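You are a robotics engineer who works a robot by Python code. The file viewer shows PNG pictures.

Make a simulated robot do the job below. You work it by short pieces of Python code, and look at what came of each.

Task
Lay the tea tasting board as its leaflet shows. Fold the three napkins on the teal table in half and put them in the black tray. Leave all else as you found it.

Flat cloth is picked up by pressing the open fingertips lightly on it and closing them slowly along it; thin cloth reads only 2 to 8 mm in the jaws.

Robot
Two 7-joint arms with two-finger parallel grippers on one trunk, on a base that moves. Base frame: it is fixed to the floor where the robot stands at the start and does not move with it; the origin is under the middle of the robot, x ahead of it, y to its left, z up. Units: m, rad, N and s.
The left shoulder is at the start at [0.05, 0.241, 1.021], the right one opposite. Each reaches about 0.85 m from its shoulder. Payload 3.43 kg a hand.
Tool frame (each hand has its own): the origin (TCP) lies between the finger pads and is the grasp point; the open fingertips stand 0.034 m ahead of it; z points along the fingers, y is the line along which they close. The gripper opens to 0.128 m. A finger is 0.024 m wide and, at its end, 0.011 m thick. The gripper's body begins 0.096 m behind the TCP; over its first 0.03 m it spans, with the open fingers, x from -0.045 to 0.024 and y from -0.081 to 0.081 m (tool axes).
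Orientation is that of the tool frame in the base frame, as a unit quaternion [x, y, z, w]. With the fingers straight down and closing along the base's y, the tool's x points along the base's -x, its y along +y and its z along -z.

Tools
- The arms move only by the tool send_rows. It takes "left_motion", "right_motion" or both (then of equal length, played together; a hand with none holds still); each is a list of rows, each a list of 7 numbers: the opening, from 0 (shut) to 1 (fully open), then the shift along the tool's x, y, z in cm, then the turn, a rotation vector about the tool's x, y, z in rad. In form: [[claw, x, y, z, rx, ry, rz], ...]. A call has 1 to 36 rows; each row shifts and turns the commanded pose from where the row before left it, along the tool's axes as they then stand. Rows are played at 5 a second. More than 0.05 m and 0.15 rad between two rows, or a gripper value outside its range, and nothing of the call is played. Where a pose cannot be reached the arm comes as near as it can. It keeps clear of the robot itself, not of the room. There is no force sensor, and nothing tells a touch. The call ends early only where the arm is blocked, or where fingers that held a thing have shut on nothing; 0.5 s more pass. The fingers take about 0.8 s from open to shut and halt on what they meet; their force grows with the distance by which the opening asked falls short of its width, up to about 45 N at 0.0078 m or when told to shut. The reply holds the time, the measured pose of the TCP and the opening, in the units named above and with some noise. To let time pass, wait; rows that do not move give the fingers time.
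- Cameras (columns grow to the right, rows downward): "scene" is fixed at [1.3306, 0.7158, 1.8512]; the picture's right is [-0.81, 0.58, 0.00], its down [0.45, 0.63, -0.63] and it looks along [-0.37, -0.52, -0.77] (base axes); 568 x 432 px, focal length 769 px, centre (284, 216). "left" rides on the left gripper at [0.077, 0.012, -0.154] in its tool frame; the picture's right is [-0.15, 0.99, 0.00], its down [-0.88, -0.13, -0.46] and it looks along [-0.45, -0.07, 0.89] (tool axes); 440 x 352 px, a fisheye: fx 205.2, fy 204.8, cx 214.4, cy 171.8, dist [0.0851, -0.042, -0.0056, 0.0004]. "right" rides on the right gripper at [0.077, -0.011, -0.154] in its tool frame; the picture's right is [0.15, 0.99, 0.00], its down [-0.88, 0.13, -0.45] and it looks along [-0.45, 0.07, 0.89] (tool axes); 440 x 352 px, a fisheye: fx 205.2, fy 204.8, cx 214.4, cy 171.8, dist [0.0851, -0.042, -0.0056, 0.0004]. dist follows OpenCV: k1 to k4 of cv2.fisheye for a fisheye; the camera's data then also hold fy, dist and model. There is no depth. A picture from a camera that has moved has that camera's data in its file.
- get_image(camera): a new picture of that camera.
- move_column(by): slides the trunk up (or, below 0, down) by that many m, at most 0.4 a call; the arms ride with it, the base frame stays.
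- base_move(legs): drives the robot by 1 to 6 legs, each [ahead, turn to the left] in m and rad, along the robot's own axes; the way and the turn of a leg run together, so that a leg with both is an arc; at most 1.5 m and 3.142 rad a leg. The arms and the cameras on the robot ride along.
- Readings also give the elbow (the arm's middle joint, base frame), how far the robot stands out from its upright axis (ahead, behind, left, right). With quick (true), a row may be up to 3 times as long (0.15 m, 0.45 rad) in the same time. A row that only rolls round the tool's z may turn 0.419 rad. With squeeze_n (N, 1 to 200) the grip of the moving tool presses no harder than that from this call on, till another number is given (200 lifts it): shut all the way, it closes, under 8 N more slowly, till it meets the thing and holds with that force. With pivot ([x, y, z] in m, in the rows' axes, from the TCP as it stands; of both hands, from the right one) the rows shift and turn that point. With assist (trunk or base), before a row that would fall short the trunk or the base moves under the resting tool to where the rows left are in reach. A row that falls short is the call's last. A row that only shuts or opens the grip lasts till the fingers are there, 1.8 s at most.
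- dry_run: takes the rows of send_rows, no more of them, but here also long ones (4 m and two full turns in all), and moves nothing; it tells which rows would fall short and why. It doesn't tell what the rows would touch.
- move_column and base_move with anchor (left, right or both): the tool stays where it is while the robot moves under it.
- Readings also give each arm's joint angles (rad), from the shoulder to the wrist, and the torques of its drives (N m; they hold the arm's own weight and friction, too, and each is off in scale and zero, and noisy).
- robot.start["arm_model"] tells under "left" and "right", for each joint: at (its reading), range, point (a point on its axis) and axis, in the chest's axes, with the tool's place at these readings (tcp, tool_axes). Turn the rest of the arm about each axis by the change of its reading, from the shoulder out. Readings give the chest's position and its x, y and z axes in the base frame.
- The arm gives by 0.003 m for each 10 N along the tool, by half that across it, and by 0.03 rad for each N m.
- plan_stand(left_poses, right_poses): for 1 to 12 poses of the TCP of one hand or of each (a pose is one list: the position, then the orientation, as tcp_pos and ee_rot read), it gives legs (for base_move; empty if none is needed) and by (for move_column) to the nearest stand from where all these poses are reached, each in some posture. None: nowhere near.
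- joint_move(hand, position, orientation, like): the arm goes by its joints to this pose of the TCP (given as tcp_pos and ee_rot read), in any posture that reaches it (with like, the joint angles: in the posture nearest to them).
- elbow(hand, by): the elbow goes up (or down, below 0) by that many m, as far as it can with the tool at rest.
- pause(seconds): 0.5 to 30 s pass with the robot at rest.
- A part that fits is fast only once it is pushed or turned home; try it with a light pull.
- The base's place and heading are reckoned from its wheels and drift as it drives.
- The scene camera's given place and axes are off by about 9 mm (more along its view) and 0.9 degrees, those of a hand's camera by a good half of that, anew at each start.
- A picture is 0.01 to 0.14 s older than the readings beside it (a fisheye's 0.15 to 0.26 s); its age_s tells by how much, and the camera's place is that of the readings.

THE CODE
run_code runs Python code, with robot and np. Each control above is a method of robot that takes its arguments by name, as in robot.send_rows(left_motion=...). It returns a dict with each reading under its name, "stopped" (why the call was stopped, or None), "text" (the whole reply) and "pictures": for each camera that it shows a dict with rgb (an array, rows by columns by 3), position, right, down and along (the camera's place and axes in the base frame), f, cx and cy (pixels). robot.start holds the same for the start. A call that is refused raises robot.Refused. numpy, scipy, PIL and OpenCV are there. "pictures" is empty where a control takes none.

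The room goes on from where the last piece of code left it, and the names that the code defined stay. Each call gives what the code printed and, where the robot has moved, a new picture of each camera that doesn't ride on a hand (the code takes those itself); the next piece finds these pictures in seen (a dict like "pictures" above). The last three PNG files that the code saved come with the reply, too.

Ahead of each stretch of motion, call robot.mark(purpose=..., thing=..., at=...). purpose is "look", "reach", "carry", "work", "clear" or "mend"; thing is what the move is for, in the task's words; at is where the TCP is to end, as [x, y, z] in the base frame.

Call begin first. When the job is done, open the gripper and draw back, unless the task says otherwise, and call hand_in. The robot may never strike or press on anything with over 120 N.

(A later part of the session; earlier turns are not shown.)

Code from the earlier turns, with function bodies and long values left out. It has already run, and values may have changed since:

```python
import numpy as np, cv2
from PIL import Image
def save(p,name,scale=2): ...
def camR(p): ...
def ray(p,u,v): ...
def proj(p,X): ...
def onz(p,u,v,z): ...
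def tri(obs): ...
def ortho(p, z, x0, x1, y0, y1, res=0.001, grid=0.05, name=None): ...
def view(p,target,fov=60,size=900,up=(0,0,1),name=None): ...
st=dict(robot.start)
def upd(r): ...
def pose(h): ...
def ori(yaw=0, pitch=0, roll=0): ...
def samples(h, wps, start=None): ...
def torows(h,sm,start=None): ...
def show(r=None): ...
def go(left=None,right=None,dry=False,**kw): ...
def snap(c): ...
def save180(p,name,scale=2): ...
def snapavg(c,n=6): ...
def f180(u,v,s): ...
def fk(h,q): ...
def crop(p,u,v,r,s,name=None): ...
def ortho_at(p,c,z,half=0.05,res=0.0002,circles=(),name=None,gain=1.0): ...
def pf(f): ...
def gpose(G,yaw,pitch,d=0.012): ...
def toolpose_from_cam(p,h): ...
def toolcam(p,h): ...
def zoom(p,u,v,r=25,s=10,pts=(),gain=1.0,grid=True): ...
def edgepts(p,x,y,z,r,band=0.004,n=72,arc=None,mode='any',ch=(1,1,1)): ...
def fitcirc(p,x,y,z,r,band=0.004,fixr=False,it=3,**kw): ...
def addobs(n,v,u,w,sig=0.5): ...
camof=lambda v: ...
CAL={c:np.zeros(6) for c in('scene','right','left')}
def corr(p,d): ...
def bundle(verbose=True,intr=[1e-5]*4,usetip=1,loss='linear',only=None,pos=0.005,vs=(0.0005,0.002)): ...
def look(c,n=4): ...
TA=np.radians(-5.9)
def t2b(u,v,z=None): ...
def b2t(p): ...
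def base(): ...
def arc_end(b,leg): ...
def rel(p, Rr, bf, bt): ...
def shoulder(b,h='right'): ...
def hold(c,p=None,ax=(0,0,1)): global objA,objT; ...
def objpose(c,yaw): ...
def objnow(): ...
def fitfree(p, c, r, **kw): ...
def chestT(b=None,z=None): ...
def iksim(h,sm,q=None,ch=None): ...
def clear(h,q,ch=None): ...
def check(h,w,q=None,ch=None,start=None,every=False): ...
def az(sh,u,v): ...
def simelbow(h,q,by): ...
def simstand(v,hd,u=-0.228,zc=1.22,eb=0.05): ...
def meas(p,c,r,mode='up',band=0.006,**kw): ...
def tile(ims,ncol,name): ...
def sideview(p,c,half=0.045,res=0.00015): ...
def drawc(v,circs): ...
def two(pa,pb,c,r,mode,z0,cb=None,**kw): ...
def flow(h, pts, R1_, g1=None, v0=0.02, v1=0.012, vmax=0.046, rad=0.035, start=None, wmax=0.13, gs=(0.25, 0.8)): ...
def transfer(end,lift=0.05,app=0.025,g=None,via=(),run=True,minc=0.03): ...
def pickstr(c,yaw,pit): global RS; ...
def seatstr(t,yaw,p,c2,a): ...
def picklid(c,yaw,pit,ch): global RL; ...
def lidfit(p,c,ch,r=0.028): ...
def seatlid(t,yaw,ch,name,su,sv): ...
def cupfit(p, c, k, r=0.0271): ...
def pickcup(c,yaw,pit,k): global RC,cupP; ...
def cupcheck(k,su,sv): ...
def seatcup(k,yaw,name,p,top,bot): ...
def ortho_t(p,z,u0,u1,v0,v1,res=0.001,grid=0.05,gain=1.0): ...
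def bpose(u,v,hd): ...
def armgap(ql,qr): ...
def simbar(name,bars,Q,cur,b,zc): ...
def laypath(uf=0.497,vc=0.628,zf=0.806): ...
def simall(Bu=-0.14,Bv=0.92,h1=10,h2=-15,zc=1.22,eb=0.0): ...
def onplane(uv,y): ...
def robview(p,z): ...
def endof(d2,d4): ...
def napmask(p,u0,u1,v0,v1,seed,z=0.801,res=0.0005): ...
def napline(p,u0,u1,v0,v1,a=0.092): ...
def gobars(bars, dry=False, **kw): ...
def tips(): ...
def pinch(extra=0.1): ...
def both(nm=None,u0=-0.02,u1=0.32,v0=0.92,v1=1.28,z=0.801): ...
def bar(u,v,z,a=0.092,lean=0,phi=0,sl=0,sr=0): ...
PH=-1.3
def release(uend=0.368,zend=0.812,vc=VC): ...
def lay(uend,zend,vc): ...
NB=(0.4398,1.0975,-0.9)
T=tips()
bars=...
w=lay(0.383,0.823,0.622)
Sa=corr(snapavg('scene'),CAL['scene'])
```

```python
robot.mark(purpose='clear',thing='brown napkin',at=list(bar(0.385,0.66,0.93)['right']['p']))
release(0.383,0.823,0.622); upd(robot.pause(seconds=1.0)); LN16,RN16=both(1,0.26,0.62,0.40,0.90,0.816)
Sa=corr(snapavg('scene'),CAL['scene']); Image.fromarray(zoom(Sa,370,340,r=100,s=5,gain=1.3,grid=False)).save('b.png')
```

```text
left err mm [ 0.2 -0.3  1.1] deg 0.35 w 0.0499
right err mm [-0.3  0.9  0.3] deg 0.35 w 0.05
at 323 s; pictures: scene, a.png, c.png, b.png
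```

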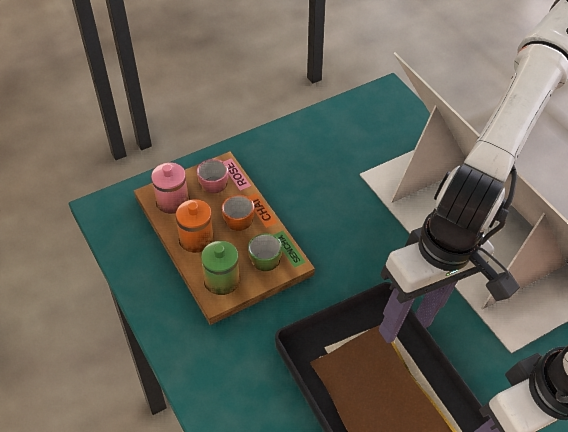

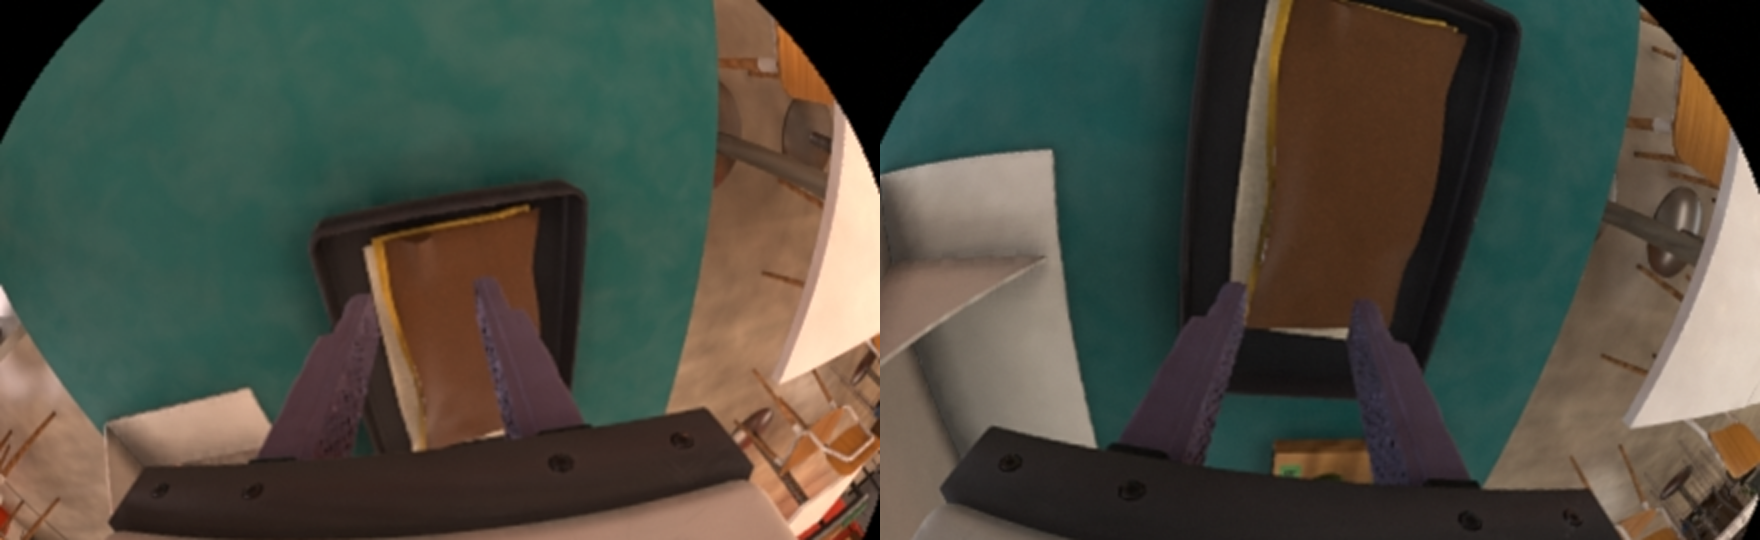

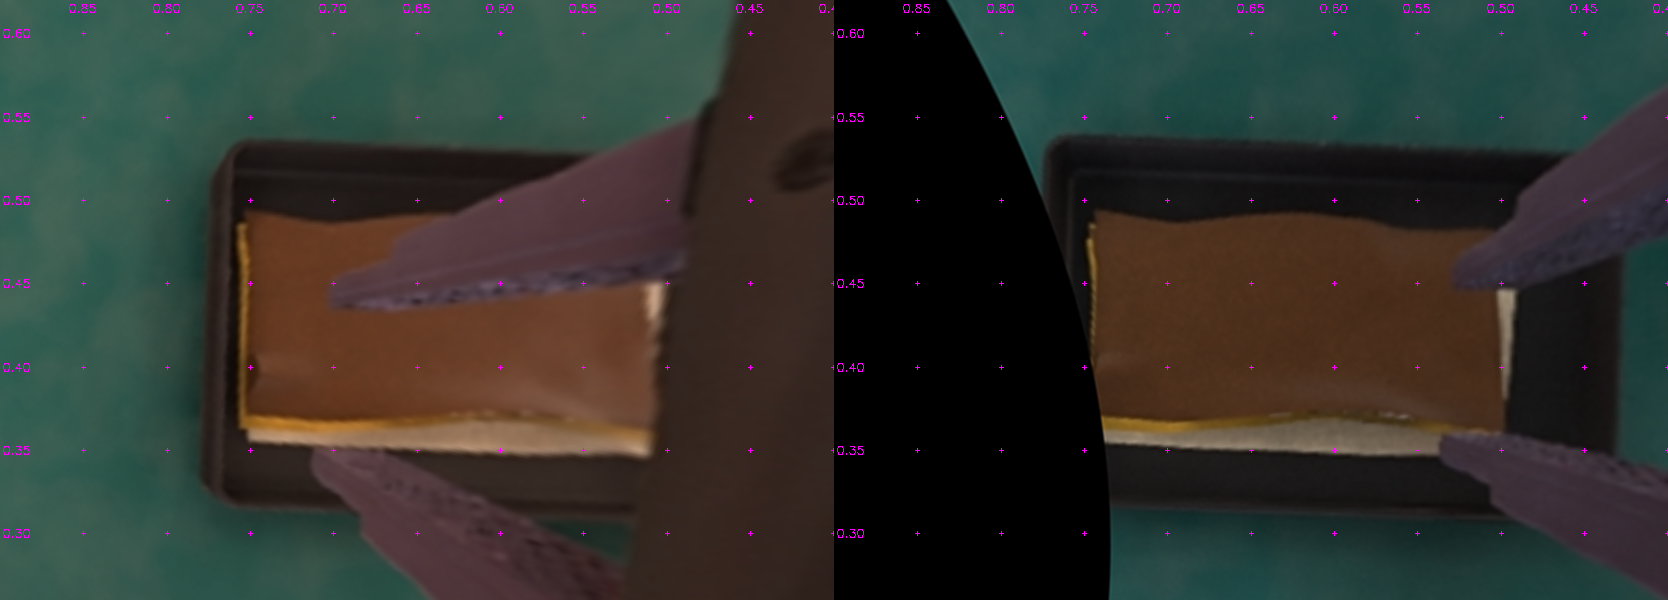

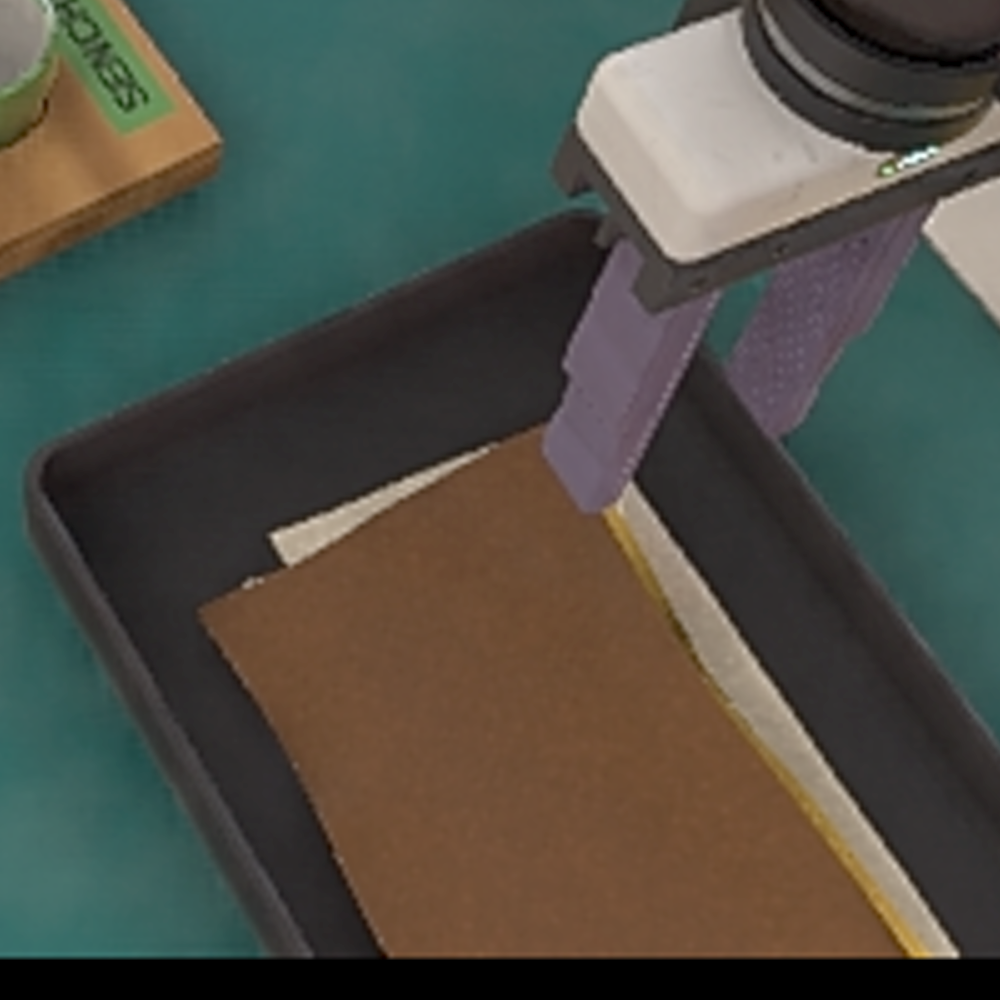

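```python
bars=[(bar(0.36,0.84,1.0,a=0.10,lean=3,sl=3),dict(v=0.04,g=0.8)),(bar(0.24,0.92,1.05,a=0.12),dict(v=0.04,g=1.0))]
r=gobars(bars,dry=True)
print(r if not isinstance(r,dict) else r.get('text'))
```

```text
left rows 10 maxerr 0.0001 min clear {'up': 0.464, 'fore': 0.263, 'wrist': 0.221, 'hand': 0.172} end q [ 1.79  0.86 -1.48  2.13  1.83 -1.71 -0.1 ] elbow [0.765 1.155 1.274] min j4 1.25
right rows 10 maxerr 0.0000 min clear {'up': 0.183, 'fore': 0.147, 'wrist': 0.143, 'hand': 0.101} end q [ 2.05  0.38 -1.82  1.8  -1.15  1.42 -0.42] elbow [0.594 0.369 1.356] min j4 1.40
10 rows: every row is in reach
every row is in reach
at 323 s; pictures: scene
```

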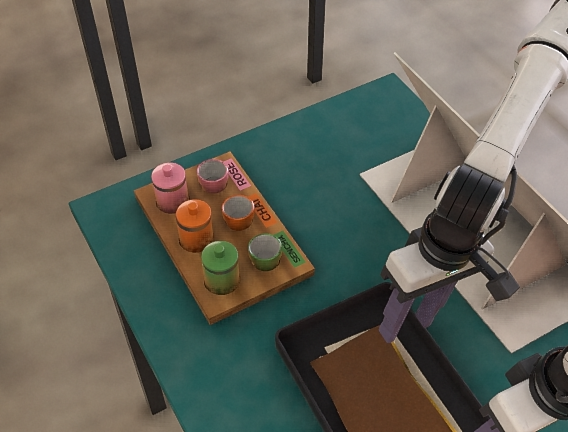

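```python
robot.mark(purpose='clear',thing='napkins',at=[float(x) for x in bar(0.24,0.92,1.05,a=0.12)['right']['p']])
r=gobars(bars)
print(r['text'] if isinstance(r,dict) else r)
```

```text
left err mm [-0.5  0.6 -0.3] deg 0.17 w 0.1279
right err mm [0.8 0.2 0.1] deg 0.49 w 0.1278
t: 325.4
left_tcp_pos: [0.7821, 0.8584, 1.0837]
left_ee_rot: [0.742, 0.67, 0.001, 0.001]
left_grip_width: 0.1279
left_joint angles: [1.812, 0.862, -1.504, 2.136, 1.838, -1.695, -0.098]
left_joint torques: [9.35, -1.3, 6.18, -2.4, 0.15, -0.01, 0.01]
left_elbow: [0.764, 1.156, 1.277]
right_tcp_pos: [0.7588, 0.6193, 1.0841]
right_ee_rot: [0.744, 0.668, 0.002, 0.003]
right_grip_width: 0.1278
right_joint angles: [2.058, 0.382, -1.826, 1.805, -1.15, 1.414, -0.41]
right_joint torques: [16.48, 1.4, 4.69, -3.95, 0.2, 0.04, 0.08]
right_elbow: [0.594, 0.37, 1.358]
left joints allow a turn about the tool's z of: [2.967, -3.142]
right joints allow a turn about the tool's z of: [4.014, -2.618]
trunk travel left (down, up): [-0.396, 0.005]
robot x, y, heading: [0.3853, 0.7813, -0.282]
stands out: [0.48, 0.28, 0.52, 0.4]
chest position: [0.3859, 0.7816, 1.2243]
chest axes: [[0.9614, -0.275, -0.0001], [0.275, 0.9614, 0.0], [0.0001, 0.0, 1.0]]
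at 325 s; pictures: scene
```

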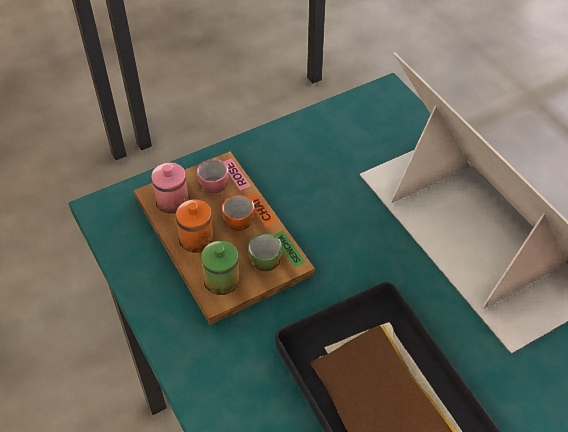

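```python
from PIL import Image
ims=[]
for c in('left','right'):
    r=robot.get_image(camera=c)
    ims.append(r['pictures'][c]['rgb'])
Image.fromarray(np.hstack(ims).astype('uint8')).resize((1760,704),Image.LANCZOS).save('final_hands.png')
```

```text
at 325 s; pictures: final_hands.png
```

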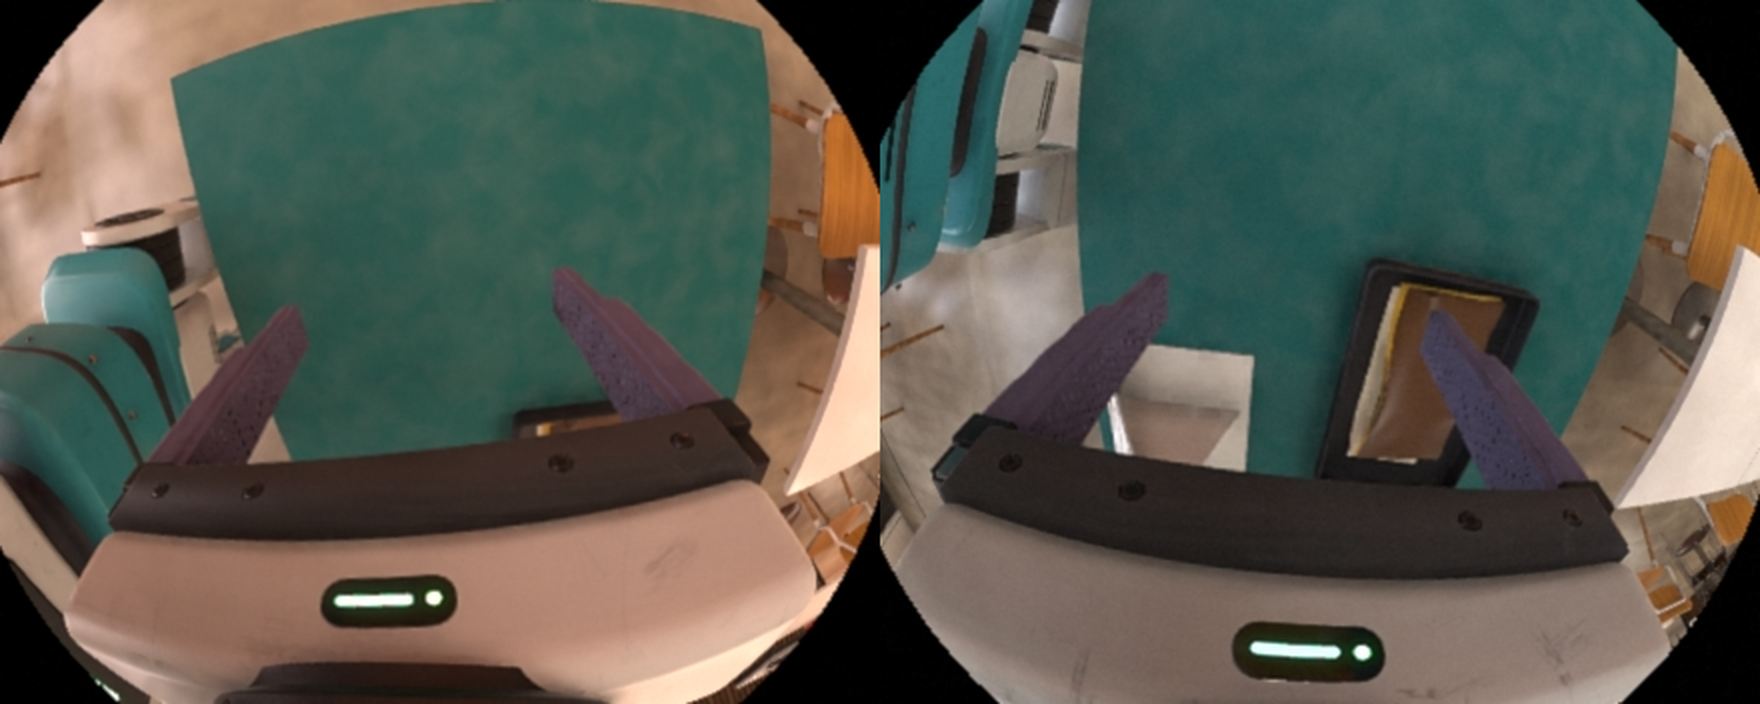

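Request:
hand_in()

```text
Handed in.
```

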